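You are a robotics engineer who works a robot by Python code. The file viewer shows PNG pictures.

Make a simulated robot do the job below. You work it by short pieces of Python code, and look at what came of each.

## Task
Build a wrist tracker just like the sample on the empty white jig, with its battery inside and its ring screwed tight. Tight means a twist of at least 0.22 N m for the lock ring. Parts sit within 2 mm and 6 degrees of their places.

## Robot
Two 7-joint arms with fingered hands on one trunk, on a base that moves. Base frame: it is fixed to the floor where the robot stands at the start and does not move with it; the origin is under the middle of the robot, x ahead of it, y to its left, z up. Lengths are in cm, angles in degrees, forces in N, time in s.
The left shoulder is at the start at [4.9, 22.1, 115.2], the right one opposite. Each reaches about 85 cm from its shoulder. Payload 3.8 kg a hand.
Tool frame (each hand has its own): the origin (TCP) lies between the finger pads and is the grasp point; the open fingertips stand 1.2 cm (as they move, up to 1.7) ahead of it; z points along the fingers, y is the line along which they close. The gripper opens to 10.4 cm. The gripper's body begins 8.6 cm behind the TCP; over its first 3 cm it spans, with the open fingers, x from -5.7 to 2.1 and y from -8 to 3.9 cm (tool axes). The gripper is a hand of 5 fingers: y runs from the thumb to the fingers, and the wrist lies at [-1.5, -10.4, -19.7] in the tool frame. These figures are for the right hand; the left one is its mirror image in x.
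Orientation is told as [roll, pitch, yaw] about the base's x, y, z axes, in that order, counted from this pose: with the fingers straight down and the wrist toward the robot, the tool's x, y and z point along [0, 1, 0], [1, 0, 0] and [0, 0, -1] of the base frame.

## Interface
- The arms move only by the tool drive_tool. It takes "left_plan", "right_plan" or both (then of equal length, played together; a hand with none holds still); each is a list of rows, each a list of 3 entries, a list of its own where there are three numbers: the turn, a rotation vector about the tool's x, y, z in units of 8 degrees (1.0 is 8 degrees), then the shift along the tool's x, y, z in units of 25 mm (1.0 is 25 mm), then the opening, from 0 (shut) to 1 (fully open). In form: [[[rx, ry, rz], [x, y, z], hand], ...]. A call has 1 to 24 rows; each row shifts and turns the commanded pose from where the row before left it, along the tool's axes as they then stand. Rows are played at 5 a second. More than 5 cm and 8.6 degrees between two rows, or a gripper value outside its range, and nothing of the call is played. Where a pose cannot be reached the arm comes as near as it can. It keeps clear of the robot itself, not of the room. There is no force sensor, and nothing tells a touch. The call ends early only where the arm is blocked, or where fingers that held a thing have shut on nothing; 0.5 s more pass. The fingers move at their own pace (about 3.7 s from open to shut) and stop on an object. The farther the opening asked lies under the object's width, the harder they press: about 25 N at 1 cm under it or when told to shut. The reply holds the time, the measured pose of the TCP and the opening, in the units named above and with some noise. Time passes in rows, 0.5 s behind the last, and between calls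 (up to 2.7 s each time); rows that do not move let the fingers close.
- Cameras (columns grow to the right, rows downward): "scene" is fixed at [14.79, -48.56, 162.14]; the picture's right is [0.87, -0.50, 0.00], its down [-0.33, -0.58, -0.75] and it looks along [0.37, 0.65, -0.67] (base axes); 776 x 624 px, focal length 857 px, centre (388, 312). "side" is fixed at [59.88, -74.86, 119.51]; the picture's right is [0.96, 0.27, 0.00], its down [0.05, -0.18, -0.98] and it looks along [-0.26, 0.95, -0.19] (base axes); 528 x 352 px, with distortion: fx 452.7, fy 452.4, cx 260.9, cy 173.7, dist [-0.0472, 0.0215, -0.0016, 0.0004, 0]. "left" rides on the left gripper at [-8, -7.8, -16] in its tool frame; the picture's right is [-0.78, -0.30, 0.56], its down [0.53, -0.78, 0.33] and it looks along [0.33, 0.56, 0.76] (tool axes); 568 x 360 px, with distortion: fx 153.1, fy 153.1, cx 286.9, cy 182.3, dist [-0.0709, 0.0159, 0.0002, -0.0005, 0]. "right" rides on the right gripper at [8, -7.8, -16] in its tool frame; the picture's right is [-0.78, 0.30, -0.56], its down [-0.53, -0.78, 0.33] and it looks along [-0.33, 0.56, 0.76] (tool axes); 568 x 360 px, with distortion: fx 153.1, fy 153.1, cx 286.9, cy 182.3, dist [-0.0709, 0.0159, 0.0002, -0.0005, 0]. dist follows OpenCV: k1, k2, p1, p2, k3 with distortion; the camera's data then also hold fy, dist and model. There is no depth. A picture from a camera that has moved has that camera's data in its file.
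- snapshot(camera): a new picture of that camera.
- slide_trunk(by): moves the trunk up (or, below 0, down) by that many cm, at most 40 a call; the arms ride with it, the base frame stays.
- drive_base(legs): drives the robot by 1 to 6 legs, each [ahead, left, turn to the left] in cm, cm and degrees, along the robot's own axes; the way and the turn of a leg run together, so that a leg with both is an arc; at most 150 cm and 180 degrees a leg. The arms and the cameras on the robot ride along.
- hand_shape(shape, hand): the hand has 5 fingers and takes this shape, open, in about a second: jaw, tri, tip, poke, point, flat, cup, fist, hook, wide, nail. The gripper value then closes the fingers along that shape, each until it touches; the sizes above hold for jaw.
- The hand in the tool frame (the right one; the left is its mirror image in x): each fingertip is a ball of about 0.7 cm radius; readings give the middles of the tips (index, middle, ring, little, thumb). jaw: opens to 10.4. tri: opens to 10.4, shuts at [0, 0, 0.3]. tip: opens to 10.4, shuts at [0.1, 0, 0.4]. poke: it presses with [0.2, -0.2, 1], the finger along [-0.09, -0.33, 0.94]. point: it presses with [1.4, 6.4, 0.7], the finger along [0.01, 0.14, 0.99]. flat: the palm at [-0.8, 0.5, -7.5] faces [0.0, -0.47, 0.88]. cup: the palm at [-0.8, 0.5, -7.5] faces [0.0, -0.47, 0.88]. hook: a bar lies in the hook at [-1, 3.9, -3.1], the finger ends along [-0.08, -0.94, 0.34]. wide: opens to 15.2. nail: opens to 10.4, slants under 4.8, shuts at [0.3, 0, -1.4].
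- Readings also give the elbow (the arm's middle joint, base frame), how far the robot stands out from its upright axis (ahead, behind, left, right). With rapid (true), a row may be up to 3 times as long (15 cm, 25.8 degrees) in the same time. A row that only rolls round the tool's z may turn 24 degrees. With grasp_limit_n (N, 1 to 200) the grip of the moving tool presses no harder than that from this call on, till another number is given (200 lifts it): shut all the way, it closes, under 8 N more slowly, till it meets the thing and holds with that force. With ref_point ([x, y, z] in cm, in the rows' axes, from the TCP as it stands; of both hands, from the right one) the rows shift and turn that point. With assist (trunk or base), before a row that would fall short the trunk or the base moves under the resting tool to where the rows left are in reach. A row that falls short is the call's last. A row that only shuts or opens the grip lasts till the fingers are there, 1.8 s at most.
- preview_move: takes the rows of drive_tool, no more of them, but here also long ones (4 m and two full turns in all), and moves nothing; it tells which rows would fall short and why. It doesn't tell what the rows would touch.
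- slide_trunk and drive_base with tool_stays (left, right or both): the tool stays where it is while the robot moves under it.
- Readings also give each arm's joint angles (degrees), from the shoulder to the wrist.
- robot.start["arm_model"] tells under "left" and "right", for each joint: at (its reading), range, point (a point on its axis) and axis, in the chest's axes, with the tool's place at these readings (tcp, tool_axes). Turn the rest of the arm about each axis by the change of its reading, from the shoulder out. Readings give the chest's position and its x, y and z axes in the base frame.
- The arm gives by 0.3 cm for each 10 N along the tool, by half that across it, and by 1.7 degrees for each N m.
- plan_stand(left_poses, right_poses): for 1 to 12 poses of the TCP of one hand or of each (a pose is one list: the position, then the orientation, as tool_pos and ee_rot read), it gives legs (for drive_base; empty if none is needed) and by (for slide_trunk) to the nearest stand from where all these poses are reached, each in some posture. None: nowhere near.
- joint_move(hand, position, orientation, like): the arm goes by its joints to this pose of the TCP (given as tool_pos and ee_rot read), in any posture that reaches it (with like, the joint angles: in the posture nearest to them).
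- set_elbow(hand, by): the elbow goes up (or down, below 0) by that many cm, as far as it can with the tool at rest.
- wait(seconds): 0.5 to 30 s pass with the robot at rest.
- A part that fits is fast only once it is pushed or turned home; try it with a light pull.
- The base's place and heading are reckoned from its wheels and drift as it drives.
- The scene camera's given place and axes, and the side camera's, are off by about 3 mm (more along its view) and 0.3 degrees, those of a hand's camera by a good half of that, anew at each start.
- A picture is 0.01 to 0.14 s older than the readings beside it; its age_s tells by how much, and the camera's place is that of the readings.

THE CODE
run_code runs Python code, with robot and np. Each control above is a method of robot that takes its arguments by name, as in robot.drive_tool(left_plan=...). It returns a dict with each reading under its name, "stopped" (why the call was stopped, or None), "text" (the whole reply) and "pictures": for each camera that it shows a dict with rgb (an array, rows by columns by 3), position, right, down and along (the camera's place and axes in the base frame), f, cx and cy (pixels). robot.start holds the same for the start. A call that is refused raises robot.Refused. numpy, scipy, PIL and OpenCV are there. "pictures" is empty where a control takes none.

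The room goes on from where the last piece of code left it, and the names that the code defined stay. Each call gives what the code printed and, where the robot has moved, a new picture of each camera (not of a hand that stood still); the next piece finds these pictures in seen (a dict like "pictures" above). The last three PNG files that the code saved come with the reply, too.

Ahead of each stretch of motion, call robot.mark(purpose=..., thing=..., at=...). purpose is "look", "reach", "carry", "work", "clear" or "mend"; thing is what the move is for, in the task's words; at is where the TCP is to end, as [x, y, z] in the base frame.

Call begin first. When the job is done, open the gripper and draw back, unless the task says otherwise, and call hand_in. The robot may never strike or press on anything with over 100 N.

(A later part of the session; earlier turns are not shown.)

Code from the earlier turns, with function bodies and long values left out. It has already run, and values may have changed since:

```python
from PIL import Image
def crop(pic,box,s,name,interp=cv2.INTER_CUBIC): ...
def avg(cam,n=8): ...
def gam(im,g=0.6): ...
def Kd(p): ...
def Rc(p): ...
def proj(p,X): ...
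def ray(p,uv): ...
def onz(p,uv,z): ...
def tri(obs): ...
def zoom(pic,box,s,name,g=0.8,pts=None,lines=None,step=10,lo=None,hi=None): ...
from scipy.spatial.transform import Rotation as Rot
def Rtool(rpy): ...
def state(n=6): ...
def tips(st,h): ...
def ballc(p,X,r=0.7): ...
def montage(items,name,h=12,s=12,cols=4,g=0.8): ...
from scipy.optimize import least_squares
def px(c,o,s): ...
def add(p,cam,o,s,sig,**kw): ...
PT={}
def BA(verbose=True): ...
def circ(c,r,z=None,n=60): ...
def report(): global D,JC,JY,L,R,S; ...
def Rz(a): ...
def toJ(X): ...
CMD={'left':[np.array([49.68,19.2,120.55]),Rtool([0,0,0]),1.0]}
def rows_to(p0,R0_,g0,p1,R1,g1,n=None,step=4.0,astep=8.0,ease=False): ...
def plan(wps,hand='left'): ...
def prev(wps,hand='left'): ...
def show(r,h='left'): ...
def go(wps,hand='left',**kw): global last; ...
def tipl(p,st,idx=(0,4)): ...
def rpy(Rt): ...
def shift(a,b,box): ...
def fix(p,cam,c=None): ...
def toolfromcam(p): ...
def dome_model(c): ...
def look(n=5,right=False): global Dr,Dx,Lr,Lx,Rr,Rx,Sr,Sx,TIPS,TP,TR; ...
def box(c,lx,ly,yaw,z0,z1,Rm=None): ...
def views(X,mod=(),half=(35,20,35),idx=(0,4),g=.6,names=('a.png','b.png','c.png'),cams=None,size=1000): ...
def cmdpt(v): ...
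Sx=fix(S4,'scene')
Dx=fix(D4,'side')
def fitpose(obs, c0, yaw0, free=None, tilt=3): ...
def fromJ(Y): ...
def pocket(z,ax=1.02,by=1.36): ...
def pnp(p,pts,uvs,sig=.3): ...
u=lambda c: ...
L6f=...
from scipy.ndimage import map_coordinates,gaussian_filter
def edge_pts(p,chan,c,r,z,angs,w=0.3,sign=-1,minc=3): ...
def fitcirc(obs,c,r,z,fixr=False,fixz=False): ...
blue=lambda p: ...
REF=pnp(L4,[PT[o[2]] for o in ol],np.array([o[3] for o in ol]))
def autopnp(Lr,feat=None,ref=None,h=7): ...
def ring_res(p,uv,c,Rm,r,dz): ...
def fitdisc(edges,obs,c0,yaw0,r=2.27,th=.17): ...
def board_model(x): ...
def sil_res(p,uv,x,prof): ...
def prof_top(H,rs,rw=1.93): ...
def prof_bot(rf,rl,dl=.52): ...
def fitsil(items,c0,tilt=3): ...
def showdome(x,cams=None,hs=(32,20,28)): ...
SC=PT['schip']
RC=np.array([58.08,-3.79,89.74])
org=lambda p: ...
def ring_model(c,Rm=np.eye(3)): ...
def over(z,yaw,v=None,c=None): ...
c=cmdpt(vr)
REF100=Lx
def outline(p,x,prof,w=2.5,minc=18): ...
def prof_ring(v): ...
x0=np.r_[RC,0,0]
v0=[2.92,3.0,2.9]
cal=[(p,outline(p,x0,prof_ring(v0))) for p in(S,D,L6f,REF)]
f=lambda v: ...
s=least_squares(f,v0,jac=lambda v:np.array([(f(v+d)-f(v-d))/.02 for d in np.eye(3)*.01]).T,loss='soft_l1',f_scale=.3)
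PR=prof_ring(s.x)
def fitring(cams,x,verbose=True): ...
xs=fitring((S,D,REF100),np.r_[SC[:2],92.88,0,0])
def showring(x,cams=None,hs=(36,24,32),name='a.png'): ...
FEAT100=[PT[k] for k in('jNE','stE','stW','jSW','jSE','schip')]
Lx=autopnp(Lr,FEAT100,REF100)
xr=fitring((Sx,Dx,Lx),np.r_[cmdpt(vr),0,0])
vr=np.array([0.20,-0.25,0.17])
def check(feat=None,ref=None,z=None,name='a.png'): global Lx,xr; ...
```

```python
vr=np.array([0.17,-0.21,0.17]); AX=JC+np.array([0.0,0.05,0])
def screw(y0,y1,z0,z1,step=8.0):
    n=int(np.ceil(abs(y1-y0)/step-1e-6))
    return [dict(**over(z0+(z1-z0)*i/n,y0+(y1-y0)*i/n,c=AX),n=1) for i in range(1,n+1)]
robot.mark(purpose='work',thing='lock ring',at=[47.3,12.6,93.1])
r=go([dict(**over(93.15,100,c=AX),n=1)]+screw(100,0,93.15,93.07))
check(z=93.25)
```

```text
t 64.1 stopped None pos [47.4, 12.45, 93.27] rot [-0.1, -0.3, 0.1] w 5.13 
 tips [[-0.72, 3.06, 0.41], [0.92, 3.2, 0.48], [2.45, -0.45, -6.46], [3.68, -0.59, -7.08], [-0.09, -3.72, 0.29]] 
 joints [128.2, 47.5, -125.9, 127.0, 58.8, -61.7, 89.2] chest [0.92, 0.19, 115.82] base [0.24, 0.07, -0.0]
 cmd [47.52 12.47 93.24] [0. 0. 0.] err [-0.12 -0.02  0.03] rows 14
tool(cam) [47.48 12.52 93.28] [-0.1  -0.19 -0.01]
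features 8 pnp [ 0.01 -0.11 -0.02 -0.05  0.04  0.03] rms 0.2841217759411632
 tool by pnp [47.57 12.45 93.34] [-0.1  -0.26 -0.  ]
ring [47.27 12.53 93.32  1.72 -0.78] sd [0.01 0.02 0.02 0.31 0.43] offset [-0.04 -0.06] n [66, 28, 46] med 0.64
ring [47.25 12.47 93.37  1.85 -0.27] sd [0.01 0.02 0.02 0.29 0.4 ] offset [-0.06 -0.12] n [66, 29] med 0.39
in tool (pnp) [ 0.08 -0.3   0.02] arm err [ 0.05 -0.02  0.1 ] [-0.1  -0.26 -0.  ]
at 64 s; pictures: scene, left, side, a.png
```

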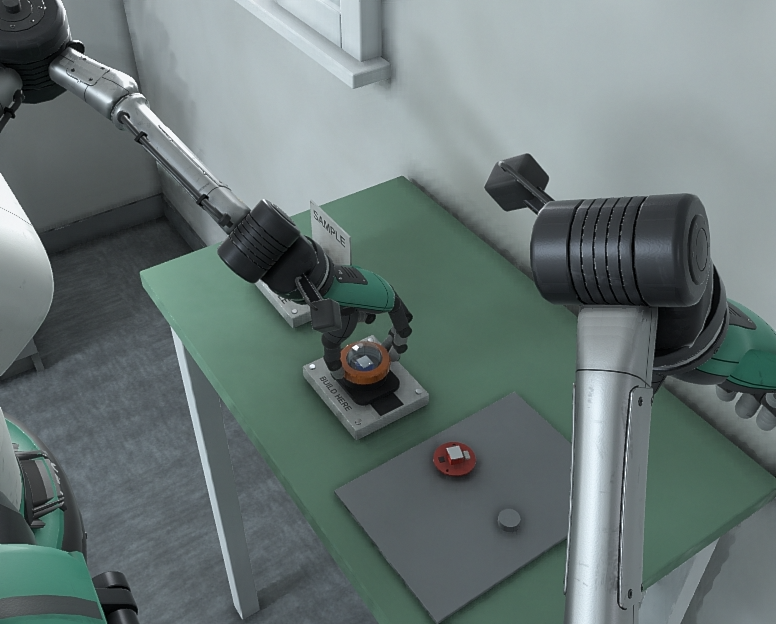

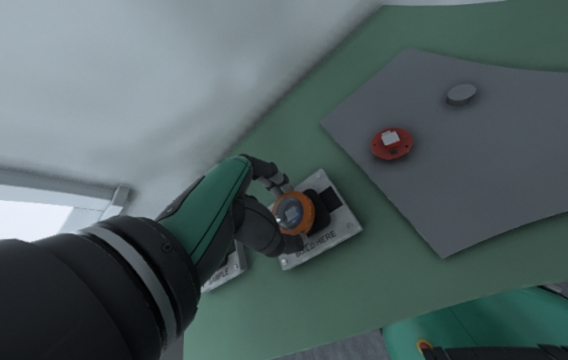

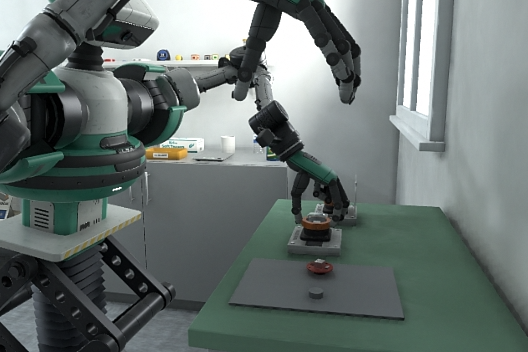

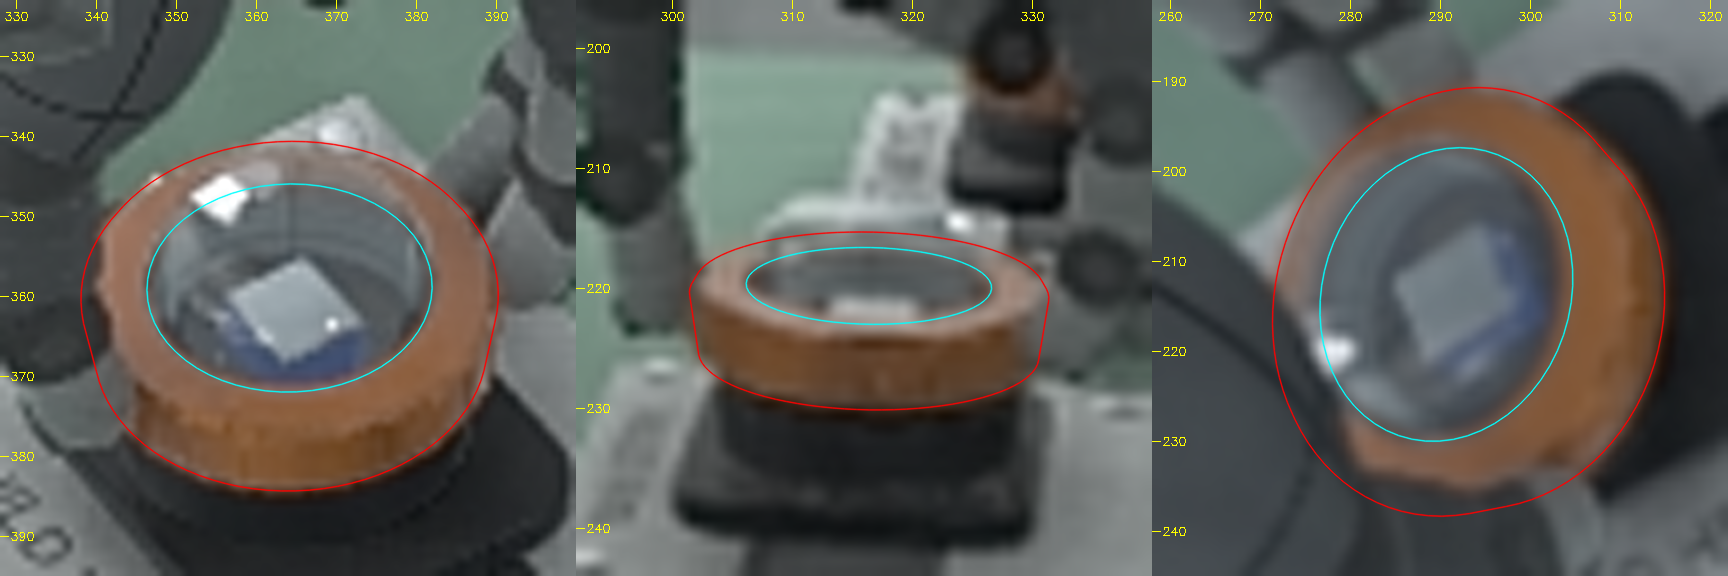

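```python
print('sill',tri([(S,np.array([353.,76])),(D,np.array([419.,142]))]))
wp=screw(0,-100,93.07,93.03); prev(wp)
Sa,Da=Sr,Dr
r=go(wp)
print([l for l in r['text'].split('\n') if 'allow' in l or 'left_elbow' in l])
check(z=93.25)
```

```text
sill (array([ 68.61,  54.58, 104.66]), [array([ 0.2, -0.3]), array([-0.1,  0.1])])
13 every row is in reach
left fingertips at the last pose, as now bent (base frame): [[45.7, 9.4, 92.8], [47.4, 9.0, 92.8], [49.6, 12.4, 99.7], [50.8, 12.3, 100.3], [47.7, 16.0, 92.9]]
t 67.1 stopped None pos [47.15, 12.44, 93.37] rot [0.1, -0.1, -100.2] w 5.16 
 tips [[-0.93, 3.1, 0.41], [0.85, 3.3, 0.37], [2.48, -0.42, -6.59], [3.68, -0.59, -7.08], [-0.09, -3.72, 0.29]] 
 joints [108.6, 51.2, -107.3, 97.3, 129.9, -62.0, -67.2] chest [0.95, 0.14, 115.81] base [0.24, 0.07, -0.0]
 cmd [47.11 12.46 93.2 ] [   0.    0. -100.] err [ 0.04 -0.02  0.17] rows 13
['left_elbow: [25.03, 42.78, 118.41]', "left joints allow a turn about the tool's z of: [130.0, -210.0]"]
tool(cam) [47.28 12.3  93.3 ] [   0.12   -0.02 -100.36]
features 4 pnp [ 0.25  0.04  0.53 -0.01 -0.05  0.01] rms 0.34189884964487643
 tool by pnp [47.24 12.11 92.73] [   0.07   -0.01 -100.37]
ring [47.24 12.65 93.18  0.75 -1.1 ] sd [0.01 0.01 0.01 0.42 0.57] offset [-0.07  0.06] n [33, 14, 47] med 0.46
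ring [47.25 12.66 93.17  0.84 -1.77] sd [0.02 0.07 0.05 0.69 0.99] offset [-0.06  0.07] n [33, 14] med 0.33
in tool (pnp) [-0.1  -0.52 -0.44] arm err [ 0.13 -0.35 -0.47] [ 0.07 -0.01 -0.37]
at 67 s; pictures: scene, left, side, a.png
```

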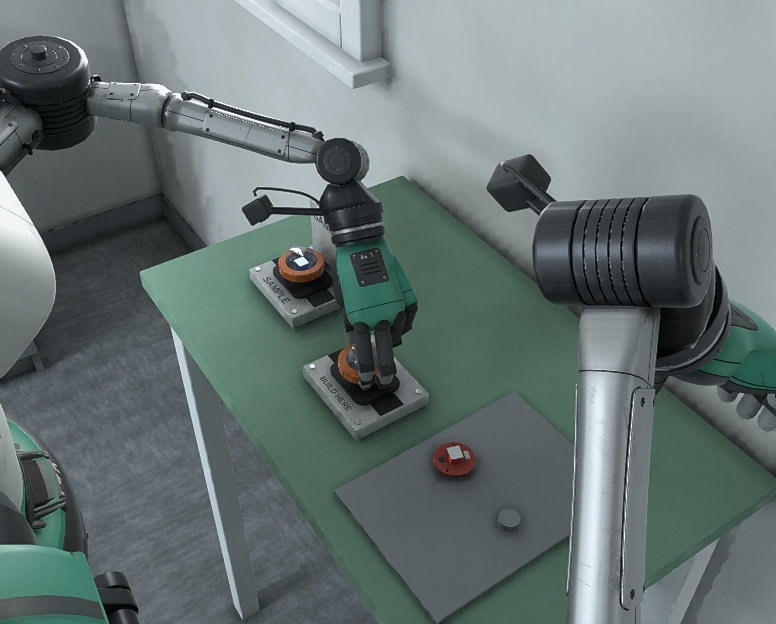

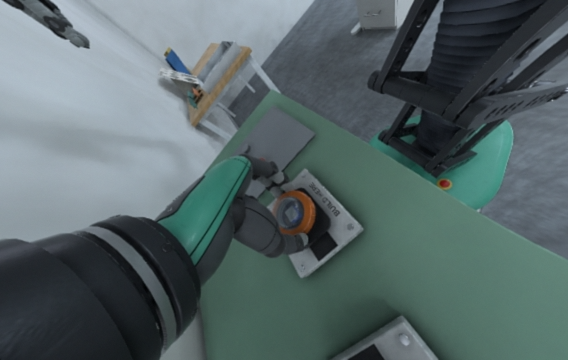

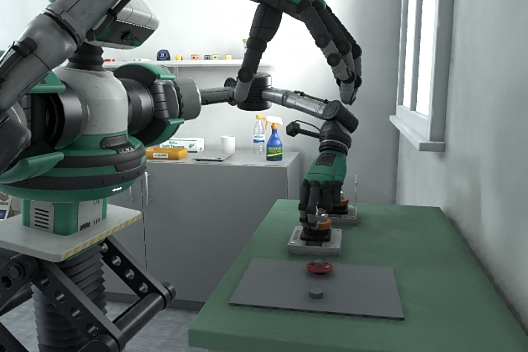

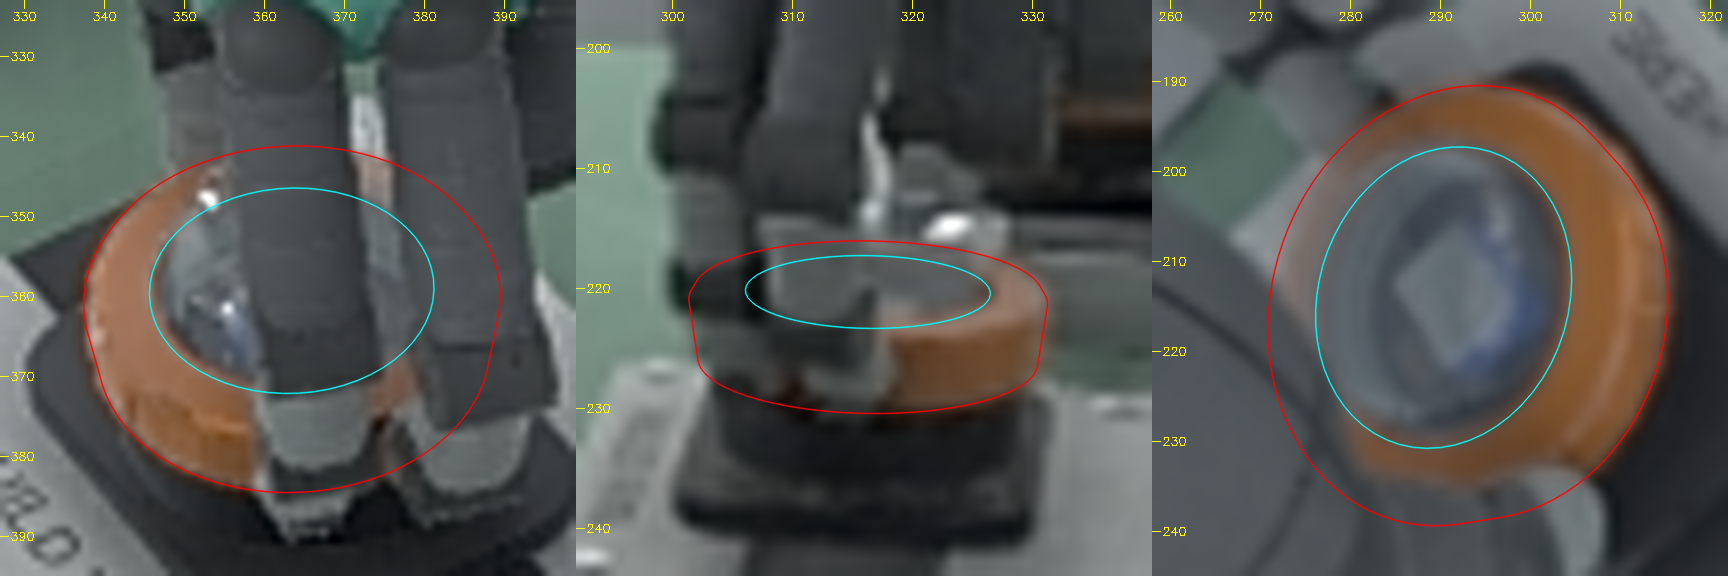

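```python
Lm100=Lr
wp=screw(-100,-196,93.03,92.96); prev(wp)
r=go(wp)
print([l for l in r['text'].split('\n') if 'allow' in l or 'left_elbow' in l])
look(8)
def ringz(cams,z0):
    x=np.r_[JC[:2]+[-0.04,-0.03],z0,0,0]; out=[]
    for p in cams:
        uv=outline(p,x,PR,w=2)
        zs=np.arange(z0-.4,z0+.4,.01); cost=[np.sum(np.log1p((sil_res(p,uv,np.r_[x[:2],z,0,0],PR)[0]/.3)**2)) for z in zs]
        out.append((round(zs[np.argmin(cost)],2),len(uv)))
    return out
print('before',ringz((fix(Sa,'scene'),fix(Da,'side')),93.25),'now',ringz((Sx,Dx),93.2))
xr=fitring((Sx,Dx),np.r_[JC[:2],93.2,0,0]); showring(xr)
```

```text
12 every row is in reach
left fingertips at the last pose, as now bent (base frame): [[44.4, 14.5, 92.7], [43.8, 12.8, 92.8], [46.8, 10.3, 99.7], [46.7, 9.1, 100.2], [50.7, 11.8, 92.8]]
t 69.8 stopped None pos [47.02, 12.78, 93.22] rot [0.2, -0.2, 163.9] w 5.17 
 tips [[-0.93, 3.1, 0.41], [0.85, 3.3, 0.37], [2.48, -0.42, -6.59], [3.68, -0.59, -7.08], [-0.06, -3.61, 0.31]] 
 joints [104.6, 22.5, -104.5, 72.1, 120.0, -112.1, -145.8] chest [1.07, -0.01, 115.75] base [0.24, 0.07, -0.0]
 cmd [47.16 12.86 93.13] [  0.   0. 164.] err [-0.14 -0.08  0.09] rows 12
['left_elbow: [32.74, 30.56, 117.48]', "left joints allow a turn about the tool's z of: [30.0, -320.0]"]
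tool(cam) [47.28 12.89 93.2 ] [  0.23  -0.08 163.86]
before [(np.float64(93.26), 68), (np.float64(93.3), 29)] now [(np.float64(93.16), 56), (np.float64(93.21), 29)]
ring [47.26 12.46 93.27  1.17  0.04] sd [0.02 0.03 0.03 0.48 0.52] offset [-0.05 -0.13] n [56, 28] med 0.48
at 70 s; pictures: scene, left, side, a.png
```

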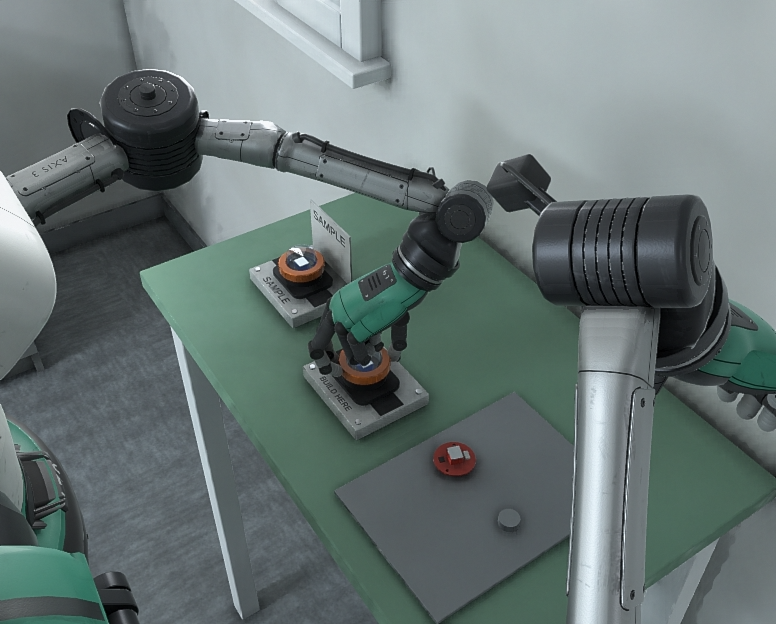

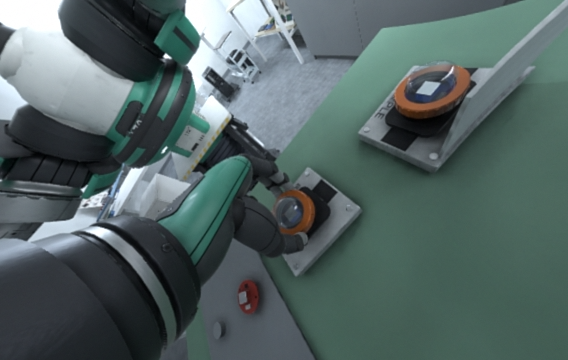

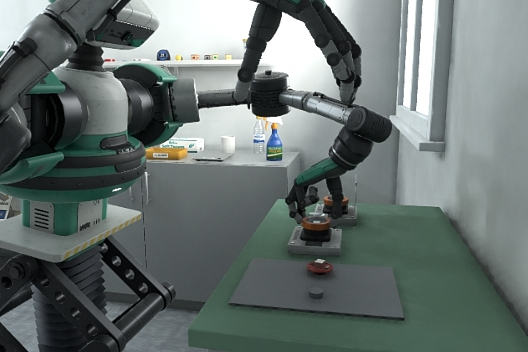

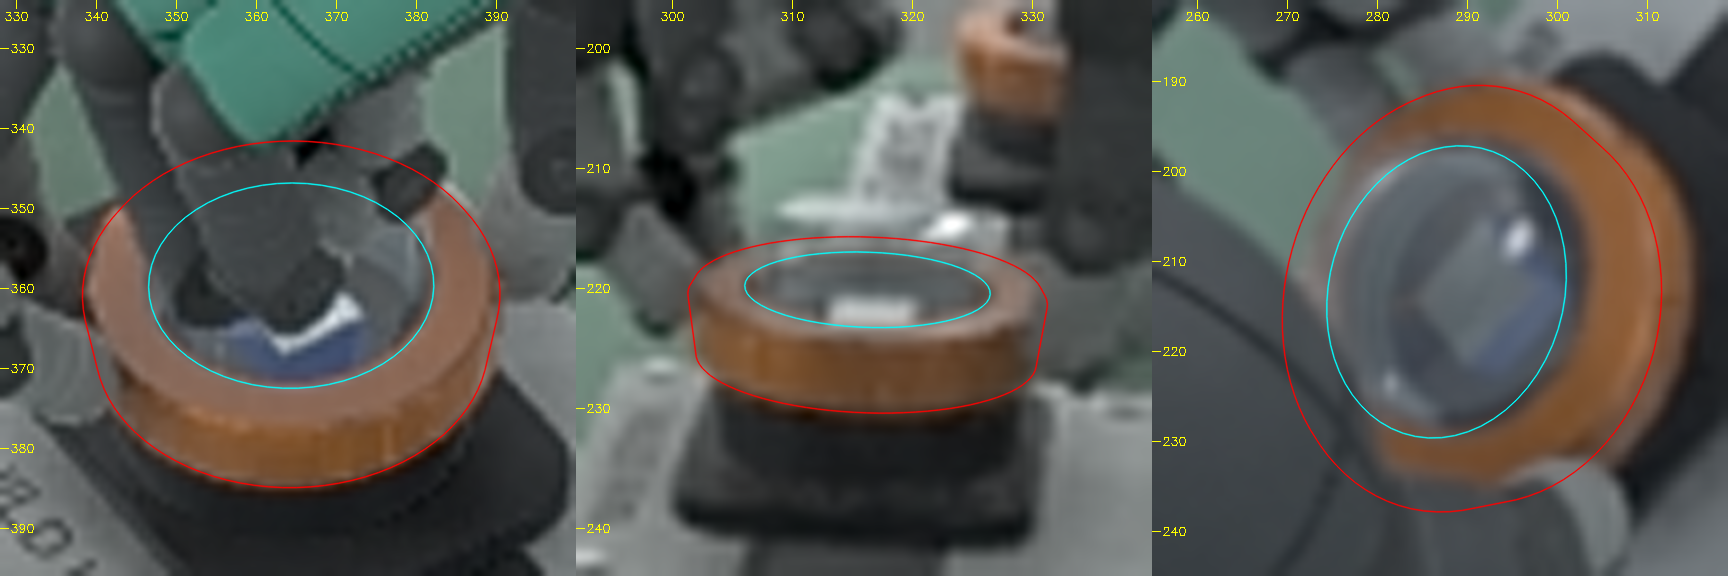

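```python
def rewind(y0,y1,zr,lim=10):
    c=np.r_[AX[:2],zr]
    n=int(np.ceil(abs(y1-y0)/15)); 
    wp=[dict(p=np.r_[CMD['left'][0][:2],zr+0.1],w=8.0,n=1),dict(n=1),dict(p=c,n=1)]+[dict(yaw=y0+(y1-y0)*i/n,n=1) for i in range(1,n+1)]
    prev(wp); r=go(wp)
    if r['stopped']: return r
    r=go([dict(**over(zr,y1,c=AX),w=6.6,n=2),dict(w=0,n=2)],grasp_limit_n=lim)
    return r
vr=np.array([0.13,-0.2,-0.05])
robot.mark(purpose='work',thing='lock ring',at=[47.4,12.85,93.1])
r=rewind(-196,100,93.18)
check(FEAT100,REF100,z=93.2); print(ringz((Sx,Dx),93.2))
```

```text
23 every row is in reach
left fingertips at the last pose, as now bent (base frame): [[47.6, 15.8, 92.8], [45.8, 15.6, 92.9], [44.9, 11.8, 99.8], [43.7, 11.3, 100.3], [47.9, 9.0, 92.9]]
t 74.8 stopped None pos [47.3, 12.59, 93.07] rot [-0.3, 0.0, 100.3] w 8.0 
 tips [[-0.85, 4.69, 0.38], [0.87, 4.74, 0.23], [2.58, -0.64, -5.61], [3.73, -0.86, -6.17], [0.01, -4.77, 0.36]] 
 joints [119.5, 18.2, -119.7, 92.8, 101.8, -103.7, 166.1] chest [1.11, -0.05, 115.71] base [0.24, 0.07, -0.0]
 cmd [47.31 12.64 93.18] [  0.   0. 100.] err [-0.01 -0.05 -0.11] rows 23
t 77.3 stopped None pos [47.38, 12.82, 92.97] rot [-0.2, 0.0, 99.9] w 5.17 
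 tips [[-0.94, 3.05, 0.38], [0.9, 3.16, 0.41], [2.53, -0.77, -6.23], [3.58, -0.74, -6.79], [0.02, -3.72, 0.33]] 
 joints [119.3, 18.5, -119.8, 92.8, 101.3, -103.6, 165.4] chest [1.07, -0.0, 115.72] base [0.24, 0.07, -0.0]
 cmd [47.4  12.86 93.13] [  0.   0. 100.] err [-0.02 -0.04 -0.16] rows 4
tool(cam) [47.54 12.81 93.04] [-0.13  0.21 99.82]
features 6 pnp [-0.06  0.01  0.08 -0.08  0.01  0.12] rms 0.13148357577633457
 tool by pnp [47.46 12.87 93.02] [-0.21  0.1  99.86]
ring [47.28 12.54 93.2   1.94  0.02] sd [0.02 0.02 0.03 0.45 0.58] offset [-0.03 -0.04] n [43, 23, 36] med 0.84
ring [47.25 12.53 93.22  1.29 -0.55] sd [0.02 0.03 0.03 0.51 0.57] offset [-0.06 -0.06] n [43, 23] med 0.48
in tool (pnp) [ 0.23 -0.29 -0.19] arm err [ 0.06  0.01 -0.11] [-0.21  0.1  -0.14]
[(np.float64(93.16), 43), (np.float64(93.22), 24)]
at 77 s; pictures: scene, left, side, a.png
```

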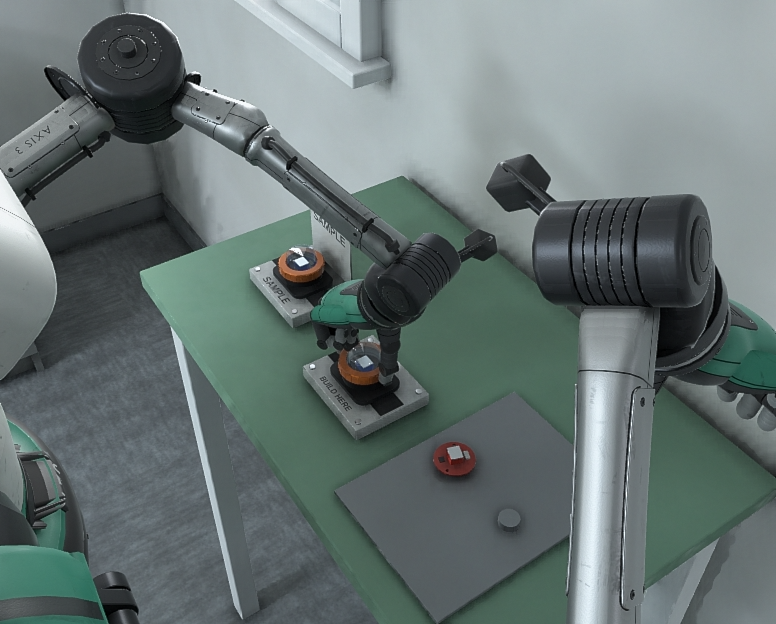

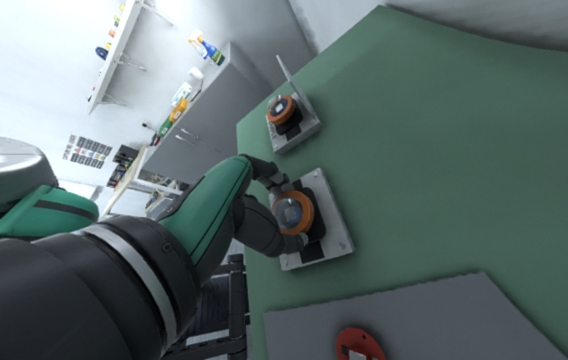

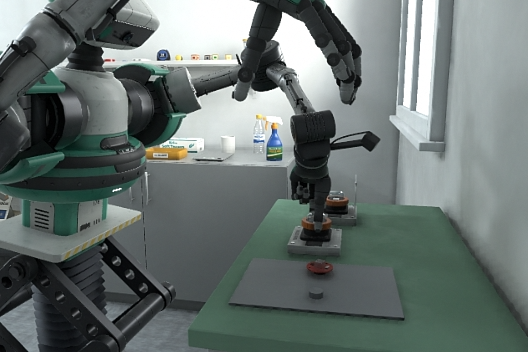

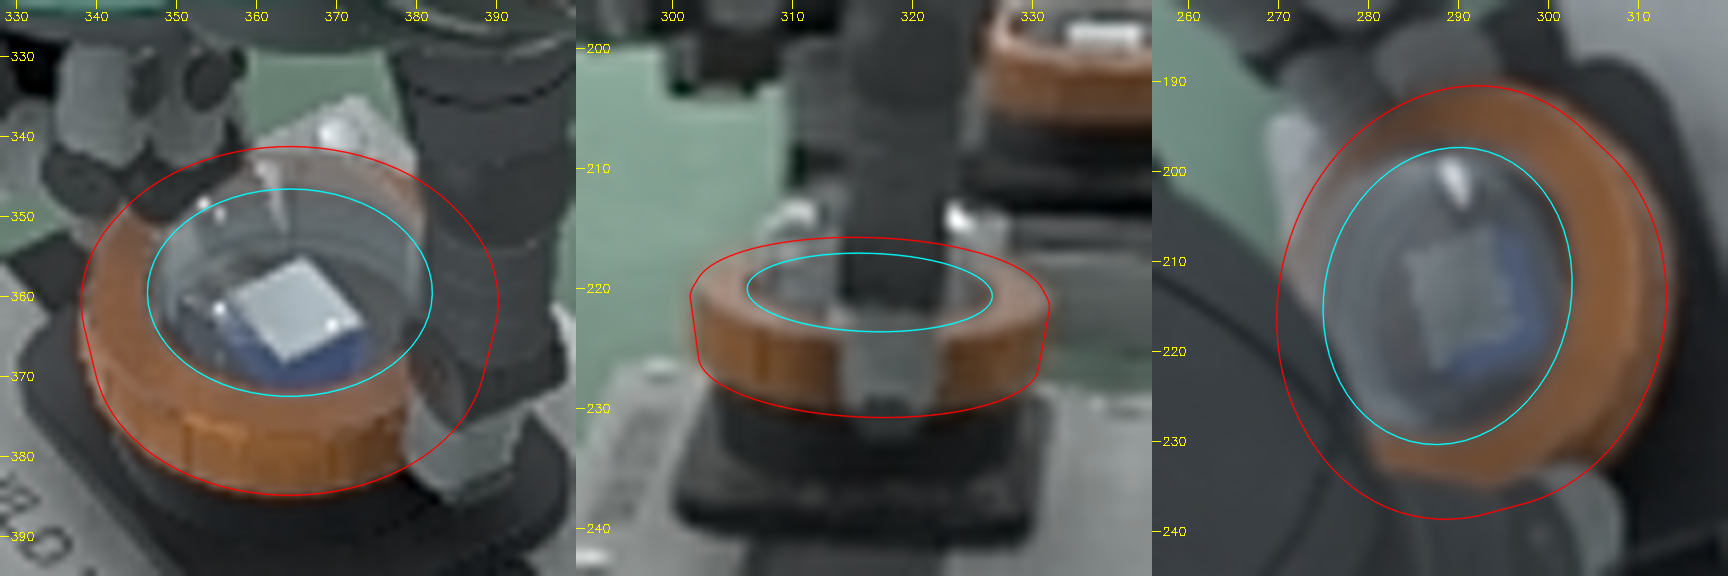

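```python
AX=JC+np.array([-0.03,0.0,0])
r=go(screw(100,0,93.18,93.11))
check(z=93.15); print(ringz((Sx,Dx),93.15)); Lb0=Lx; rb0=r
```

```text
t 80.4 stopped None pos [47.47, 12.35, 93.1] rot [0.0, -0.3, -0.1] w 5.08 
 tips [[-0.83, 2.96, 0.4], [0.9, 3.16, 0.41], [2.42, -0.41, -6.57], [3.67, -0.58, -7.16], [0.02, -3.72, 0.33]] 
 joints [127.5, 47.6, -125.5, 127.0, 58.1, -62.0, 89.2] chest [1.05, 0.03, 115.75] base [0.24, 0.07, -0.0]
 cmd [47.48 12.46 93.06] [0. 0. 0.] err [-0.01 -0.11  0.04] rows 13
tool(cam) [47.65 12.35 92.93] [ 0.12 -0.32 -0.08]
features 7 pnp [-0.09  0.03 -0.09 -0.05 -0.01 -0.12] rms 0.20536828604020677
 tool by pnp [47.62 12.39 93.04] [ 0.17 -0.32 -0.21]
ring [47.26 12.53 93.19  1.56 -1.02] sd [0.01 0.02 0.02 0.33 0.45] offset [-0.05 -0.06] n [64, 28, 46] med 0.63
ring [47.24 12.47 93.25  1.72 -0.35] sd [0.02 0.03 0.03 0.33 0.49] offset [-0.07 -0.12] n [64, 28] med 0.54
in tool (pnp) [ 0.14 -0.36 -0.15] arm err [ 0.14 -0.06 -0.02] [ 0.17 -0.32 -0.21]
[(np.float64(93.19), 65), (np.float64(93.17), 28)]
at 80 s; pictures: scene, left, side, a.png
```

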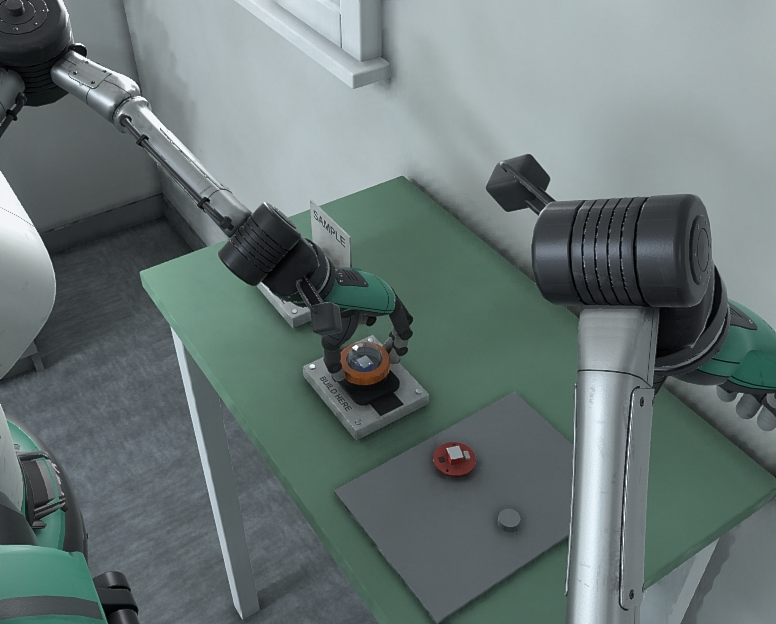

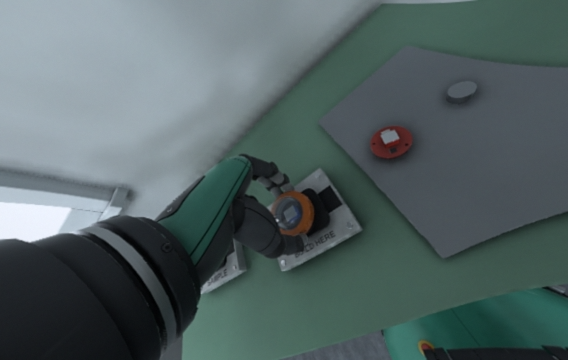

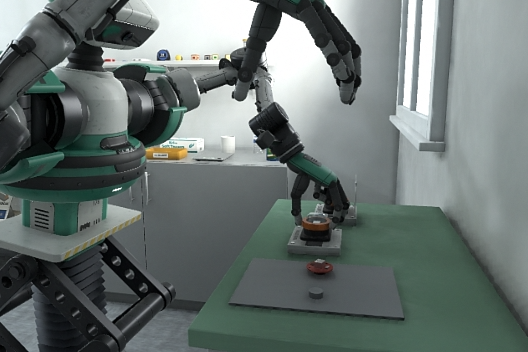

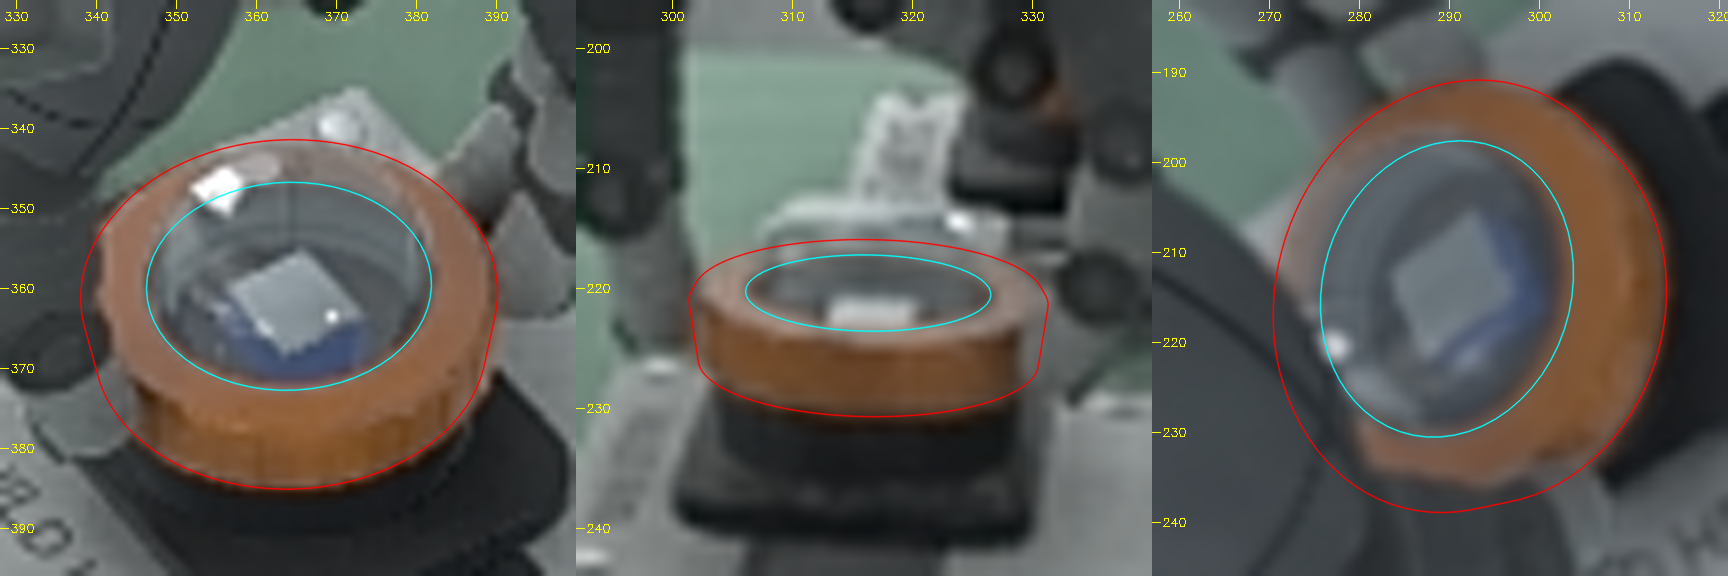

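```python
wp=screw(0,-204,93.13,93.04,step=8.5); prev(wp)
r=go(wp)
look(8); print(ringz((Sx,Dx),93.1))
xr=fitring((Sx,Dx),np.r_[JC[:2],93.1,0,0]); showring(xr)
```

```text
24 every row is in reach
left fingertips at the last pose, as now bent (base frame): [[44.7, 14.7, 92.6], [43.8, 13.2, 92.6], [46.4, 10.2, 99.6], [46.1, 9.1, 100.1], [50.5, 11.2, 92.7]]
t 85.7 stopped None pos [47.04, 12.76, 93.0] rot [0.5, -0.1, 156.0] w 5.11 
 tips [[-1.03, 3.09, 0.4], [0.91, 3.3, 0.31], [2.42, -0.41, -6.57], [3.67, -0.58, -7.16], [-0.01, -3.59, 0.31]] 
 joints [106.5, 21.0, -107.7, 73.1, 118.8, -111.9, -152.9] chest [1.04, 0.04, 115.78] base [0.24, 0.07, -0.0]
 cmd [47.15 12.79 92.99] [  0.   0. 156.] err [-0.11 -0.03  0.01] rows 24
tool(cam) [47.22 12.8  92.97] [  0.42   0.07 155.95]
[(np.float64(93.02), 58), (np.float64(93.08), 23)]
ring [47.27 12.48 93.1  -0.02 -0.63] sd [0.02 0.03 0.04 0.74 0.56] offset [-0.04 -0.11] n [55, 22] med 0.56
at 86 s; pictures: scene, left, side, a.png
```

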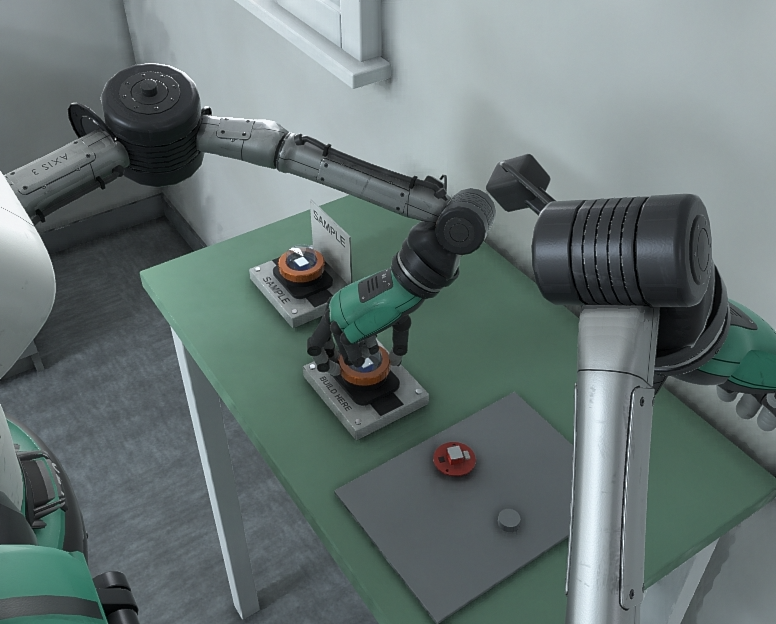

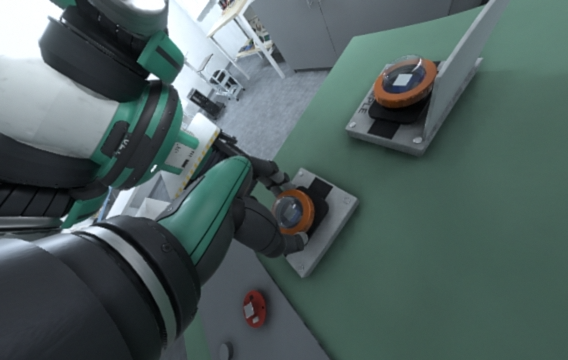

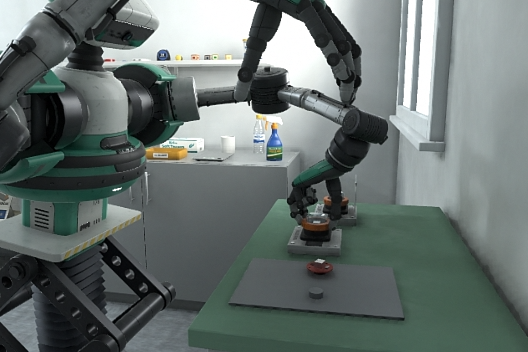

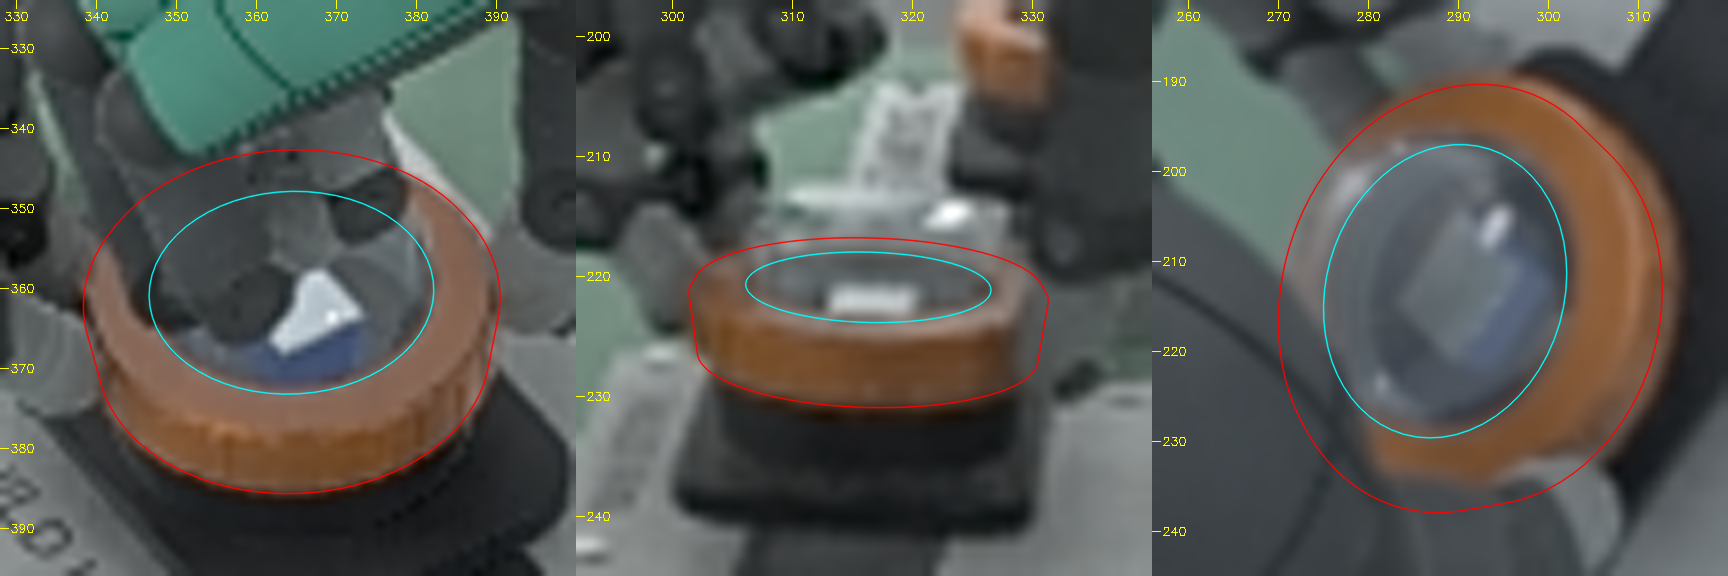

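```python
r=rewind(-204,100,93.05)
look(6); Lg=Lr
def twist(r):
    t=np.array(r['left_fingertips']); e=(rpy(TR)[2]-rpy(CMD['left'][1])[2]+180)%360-180; e2=(r['left_ee_rot'][2]-rpy(CMD['left'][1])[2]+180)%360-180
    def sh(b):
        try: return shift(Lg['rgb'],Lr['rgb'],b)
        except Exception: return None
    print('TWIST yaw err cam %.2f read %.2f  finger skew %.2f'%(e,e2,(t[0,0]+t[1,0])/2-t[4,0]),'img fingers',sh((264,172,286,190)),'ring z',ringz((Sx,Dx),93.0))
twist(r)
r=go(screw(100,0,93.05,93.0,step=8.5))
check(z=93.0); twist(r)
```

```text
24 every row is in reach
left fingertips at the last pose, as now bent (base frame): [[47.7, 15.7, 92.7], [45.8, 15.6, 92.7], [44.8, 11.6, 99.7], [43.7, 11.2, 100.2], [47.9, 8.9, 92.8]]
t 91.0 stopped None pos [47.21, 12.42, 93.12] rot [-0.2, -0.1, 100.3] w 8.03 
 tips [[-0.88, 4.65, 0.37], [0.89, 4.74, 0.37], [2.54, -0.73, -5.47], [3.68, -0.88, -6.1], [0.03, -4.73, 0.37]] 
 joints [118.9, 18.1, -119.2, 92.5, 101.4, -104.2, 166.2] chest [0.96, -0.01, 115.64] base [0.24, 0.07, -0.0]
 cmd [47.28 12.59 93.05] [  0.   0. 100.] err [-0.07 -0.17  0.07] rows 24
t 93.2 stopped None pos [47.29, 12.76, 92.96] rot [-0.1, -0.1, 99.9] w 5.19 
 tips [[-0.91, 3.18, 0.48], [0.87, 3.28, 0.32], [2.54, -0.7, -6.12], [3.7, -0.81, -6.73], [0.0, -3.58, 0.28]] 
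 joints [118.8, 18.4, -119.3, 92.6, 101.0, -104.0, 165.7] chest [0.93, 0.02, 115.67] base [0.24, 0.07, -0.0]
 cmd [47.37 12.81 93.  ] [  0.   0. 100.] err [-0.08 -0.05 -0.04] rows 4
tool(cam) [47.52 12.8  93.04] [-0.11 -0.02 99.85]
TWIST yaw err cam -0.15 read -0.10  finger skew -0.02 img fingers [ 0. -0.] ring z [(np.float64(93.04), 43), (np.float64(93.08), 24)]
t 96.0 stopped None pos [47.32, 12.42, 92.87] rot [0.2, 0.1, 0.0] w 5.1 
 tips [[-0.92, 3.07, 0.4], [0.93, 3.11, 0.32], [2.56, -0.41, -6.5], [3.69, -0.47, -6.98], [-0.02, -3.76, 0.31]] 
 joints [127.3, 47.3, -125.5, 126.6, 58.7, -62.0, 89.0] chest [0.93, 0.07, 115.8] base [0.24, 0.07, -0.0]
 cmd [47.48 12.46 92.95] [0. 0. 0.] err [-0.16 -0.04 -0.08] rows 12
tool(cam) [47.6  12.35 92.92] [0.23 0.25 0.05]
features 7 pnp [-0.03  0.02 -0.06  0.03  0.02  0.06] rms 0.17427877352431398
 tool by pnp [47.55 12.37 92.98] [0.22 0.24 0.12]
ring [47.25 12.53 93.08  1.97 -0.86] sd [0.01 0.01 0.02 0.34 0.39] offset [-0.06 -0.06] n [60, 29, 44] med 0.46
ring [47.24 12.47 93.12  1.95 -0.38] sd [0.01 0.03 0.03 0.39 0.44] offset [-0.07 -0.12] n [60, 29] med 0.46
in tool (pnp) [ 0.15 -0.3  -0.1 ] arm err [ 0.07 -0.08  0.03] [0.22 0.24 0.12]
TWIST yaw err cam 0.05 read 0.00  finger skew 0.03 img fingers [0.27 0.71] ring z [(np.float64(93.0), 60), (np.float64(93.04), 28)]
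at 96 s; pictures: scene, left, side, a.png
```

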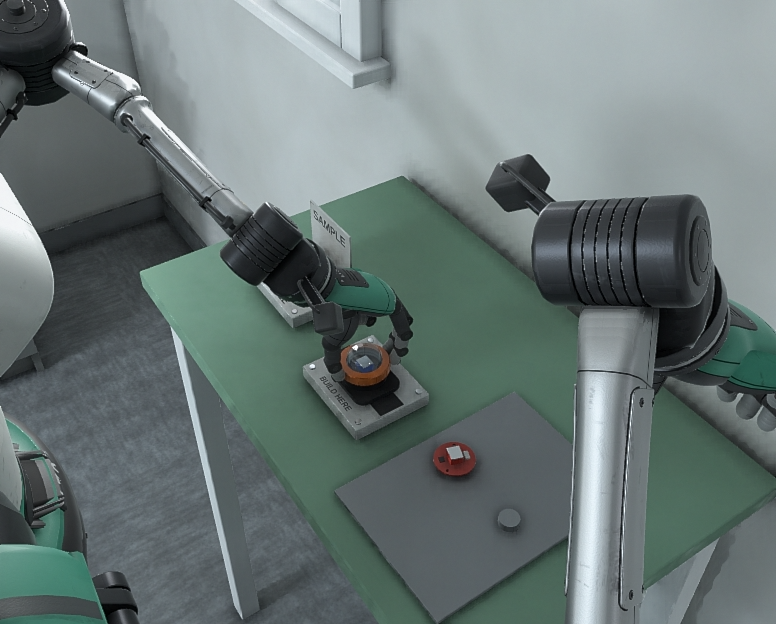

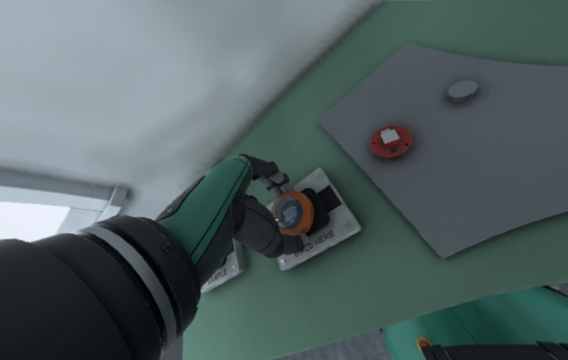

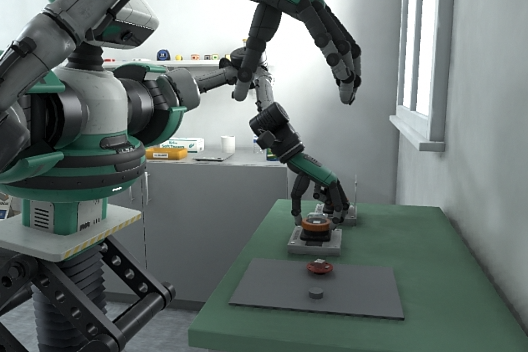

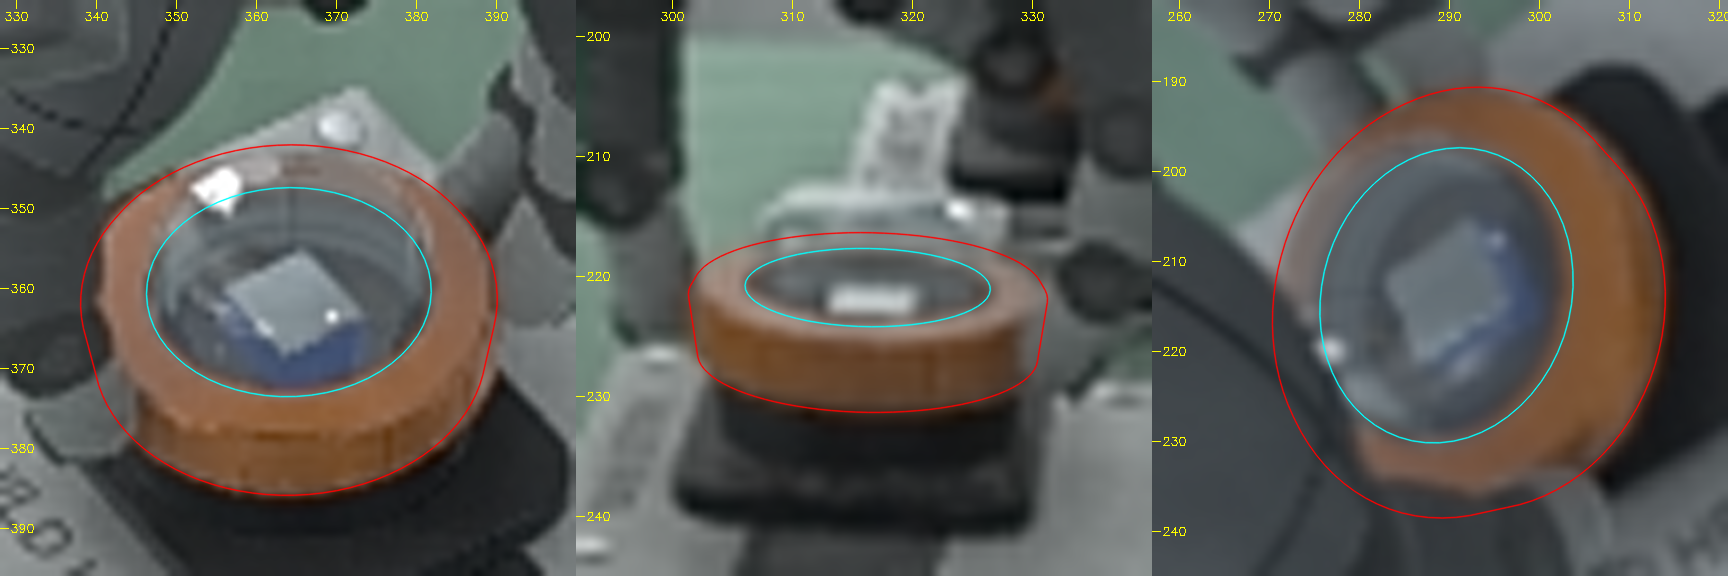

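```python
def resist(r):
    t=np.array(r['left_fingertips']); e=(rpy(TR)[2]-rpy(CMD['left'][1])[2]+180)%360-180
    return e>0.25 or (t[0,0]+t[1,0])/2-t[4,0]>0.25 or r['stopped']
y,z=0,93.0
for k in range(3):
    r=go(screw(y,y-68,z,z-0.03,step=8.5)); y-=68; z-=0.03
    look(5); twist(r)
    if resist(r): break
print(y,z)
showring(np.r_[JC[:2]+[-.05,-.05],z+.03,0,0])
```

```text
t 98.2 stopped None pos [47.2, 12.38, 92.86] rot [0.3, 0.2, -67.8] w 5.08 
 tips [[-0.92, 3.07, 0.4], [0.98, 3.12, 0.34], [2.56, -0.41, -6.5], [3.69, -0.47, -6.98], [-0.13, -3.68, 0.34]] 
 joints [117.6, 57.9, -117.3, 111.9, 110.9, -41.9, -25.1] chest [0.95, 0.06, 115.77] base [0.24, 0.07, -0.0]
 cmd [47.23 12.35 92.92] [  0.   0. -68.] err [-0.03  0.03 -0.06] rows 8
tool(cam) [47.35 12.44 93.03] [  0.4    0.1  -67.86]
TWIST yaw err cam 0.14 read 0.20  finger skew 0.16 img fingers [-0.04  0.96] ring z [(np.float64(92.97), 42), (np.float64(93.01), 12)]
t 100.1 stopped None pos [47.06, 12.56, 92.88] rot [0.5, 0.3, -135.5] w 5.22 
 tips [[-0.83, 3.24, 0.44], [0.76, 3.36, 0.4], [2.56, -0.41, -6.5], [3.69, -0.47, -6.98], [-0.07, -3.6, 0.36]] 
 joints [104.2, 39.3, -103.2, 82.3, 133.0, -85.2, -98.1] chest [0.98, -0.06, 115.65] base [0.24, 0.07, -0.0]
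 cmd [47.05 12.54 92.89] [   0.    0. -136.] err [ 0.01  0.02 -0.01] rows 8
tool(cam) [47.19 12.64 92.88] [   0.39    0.34 -135.67]
TWIST yaw err cam 0.33 read 0.50  finger skew 0.04 img fingers [ 0.1 -0.1] ring z [(np.float64(92.9), 20), (np.float64(92.98), 22)]
-136 92.94
at 100 s; pictures: scene, left, side, a.png
```

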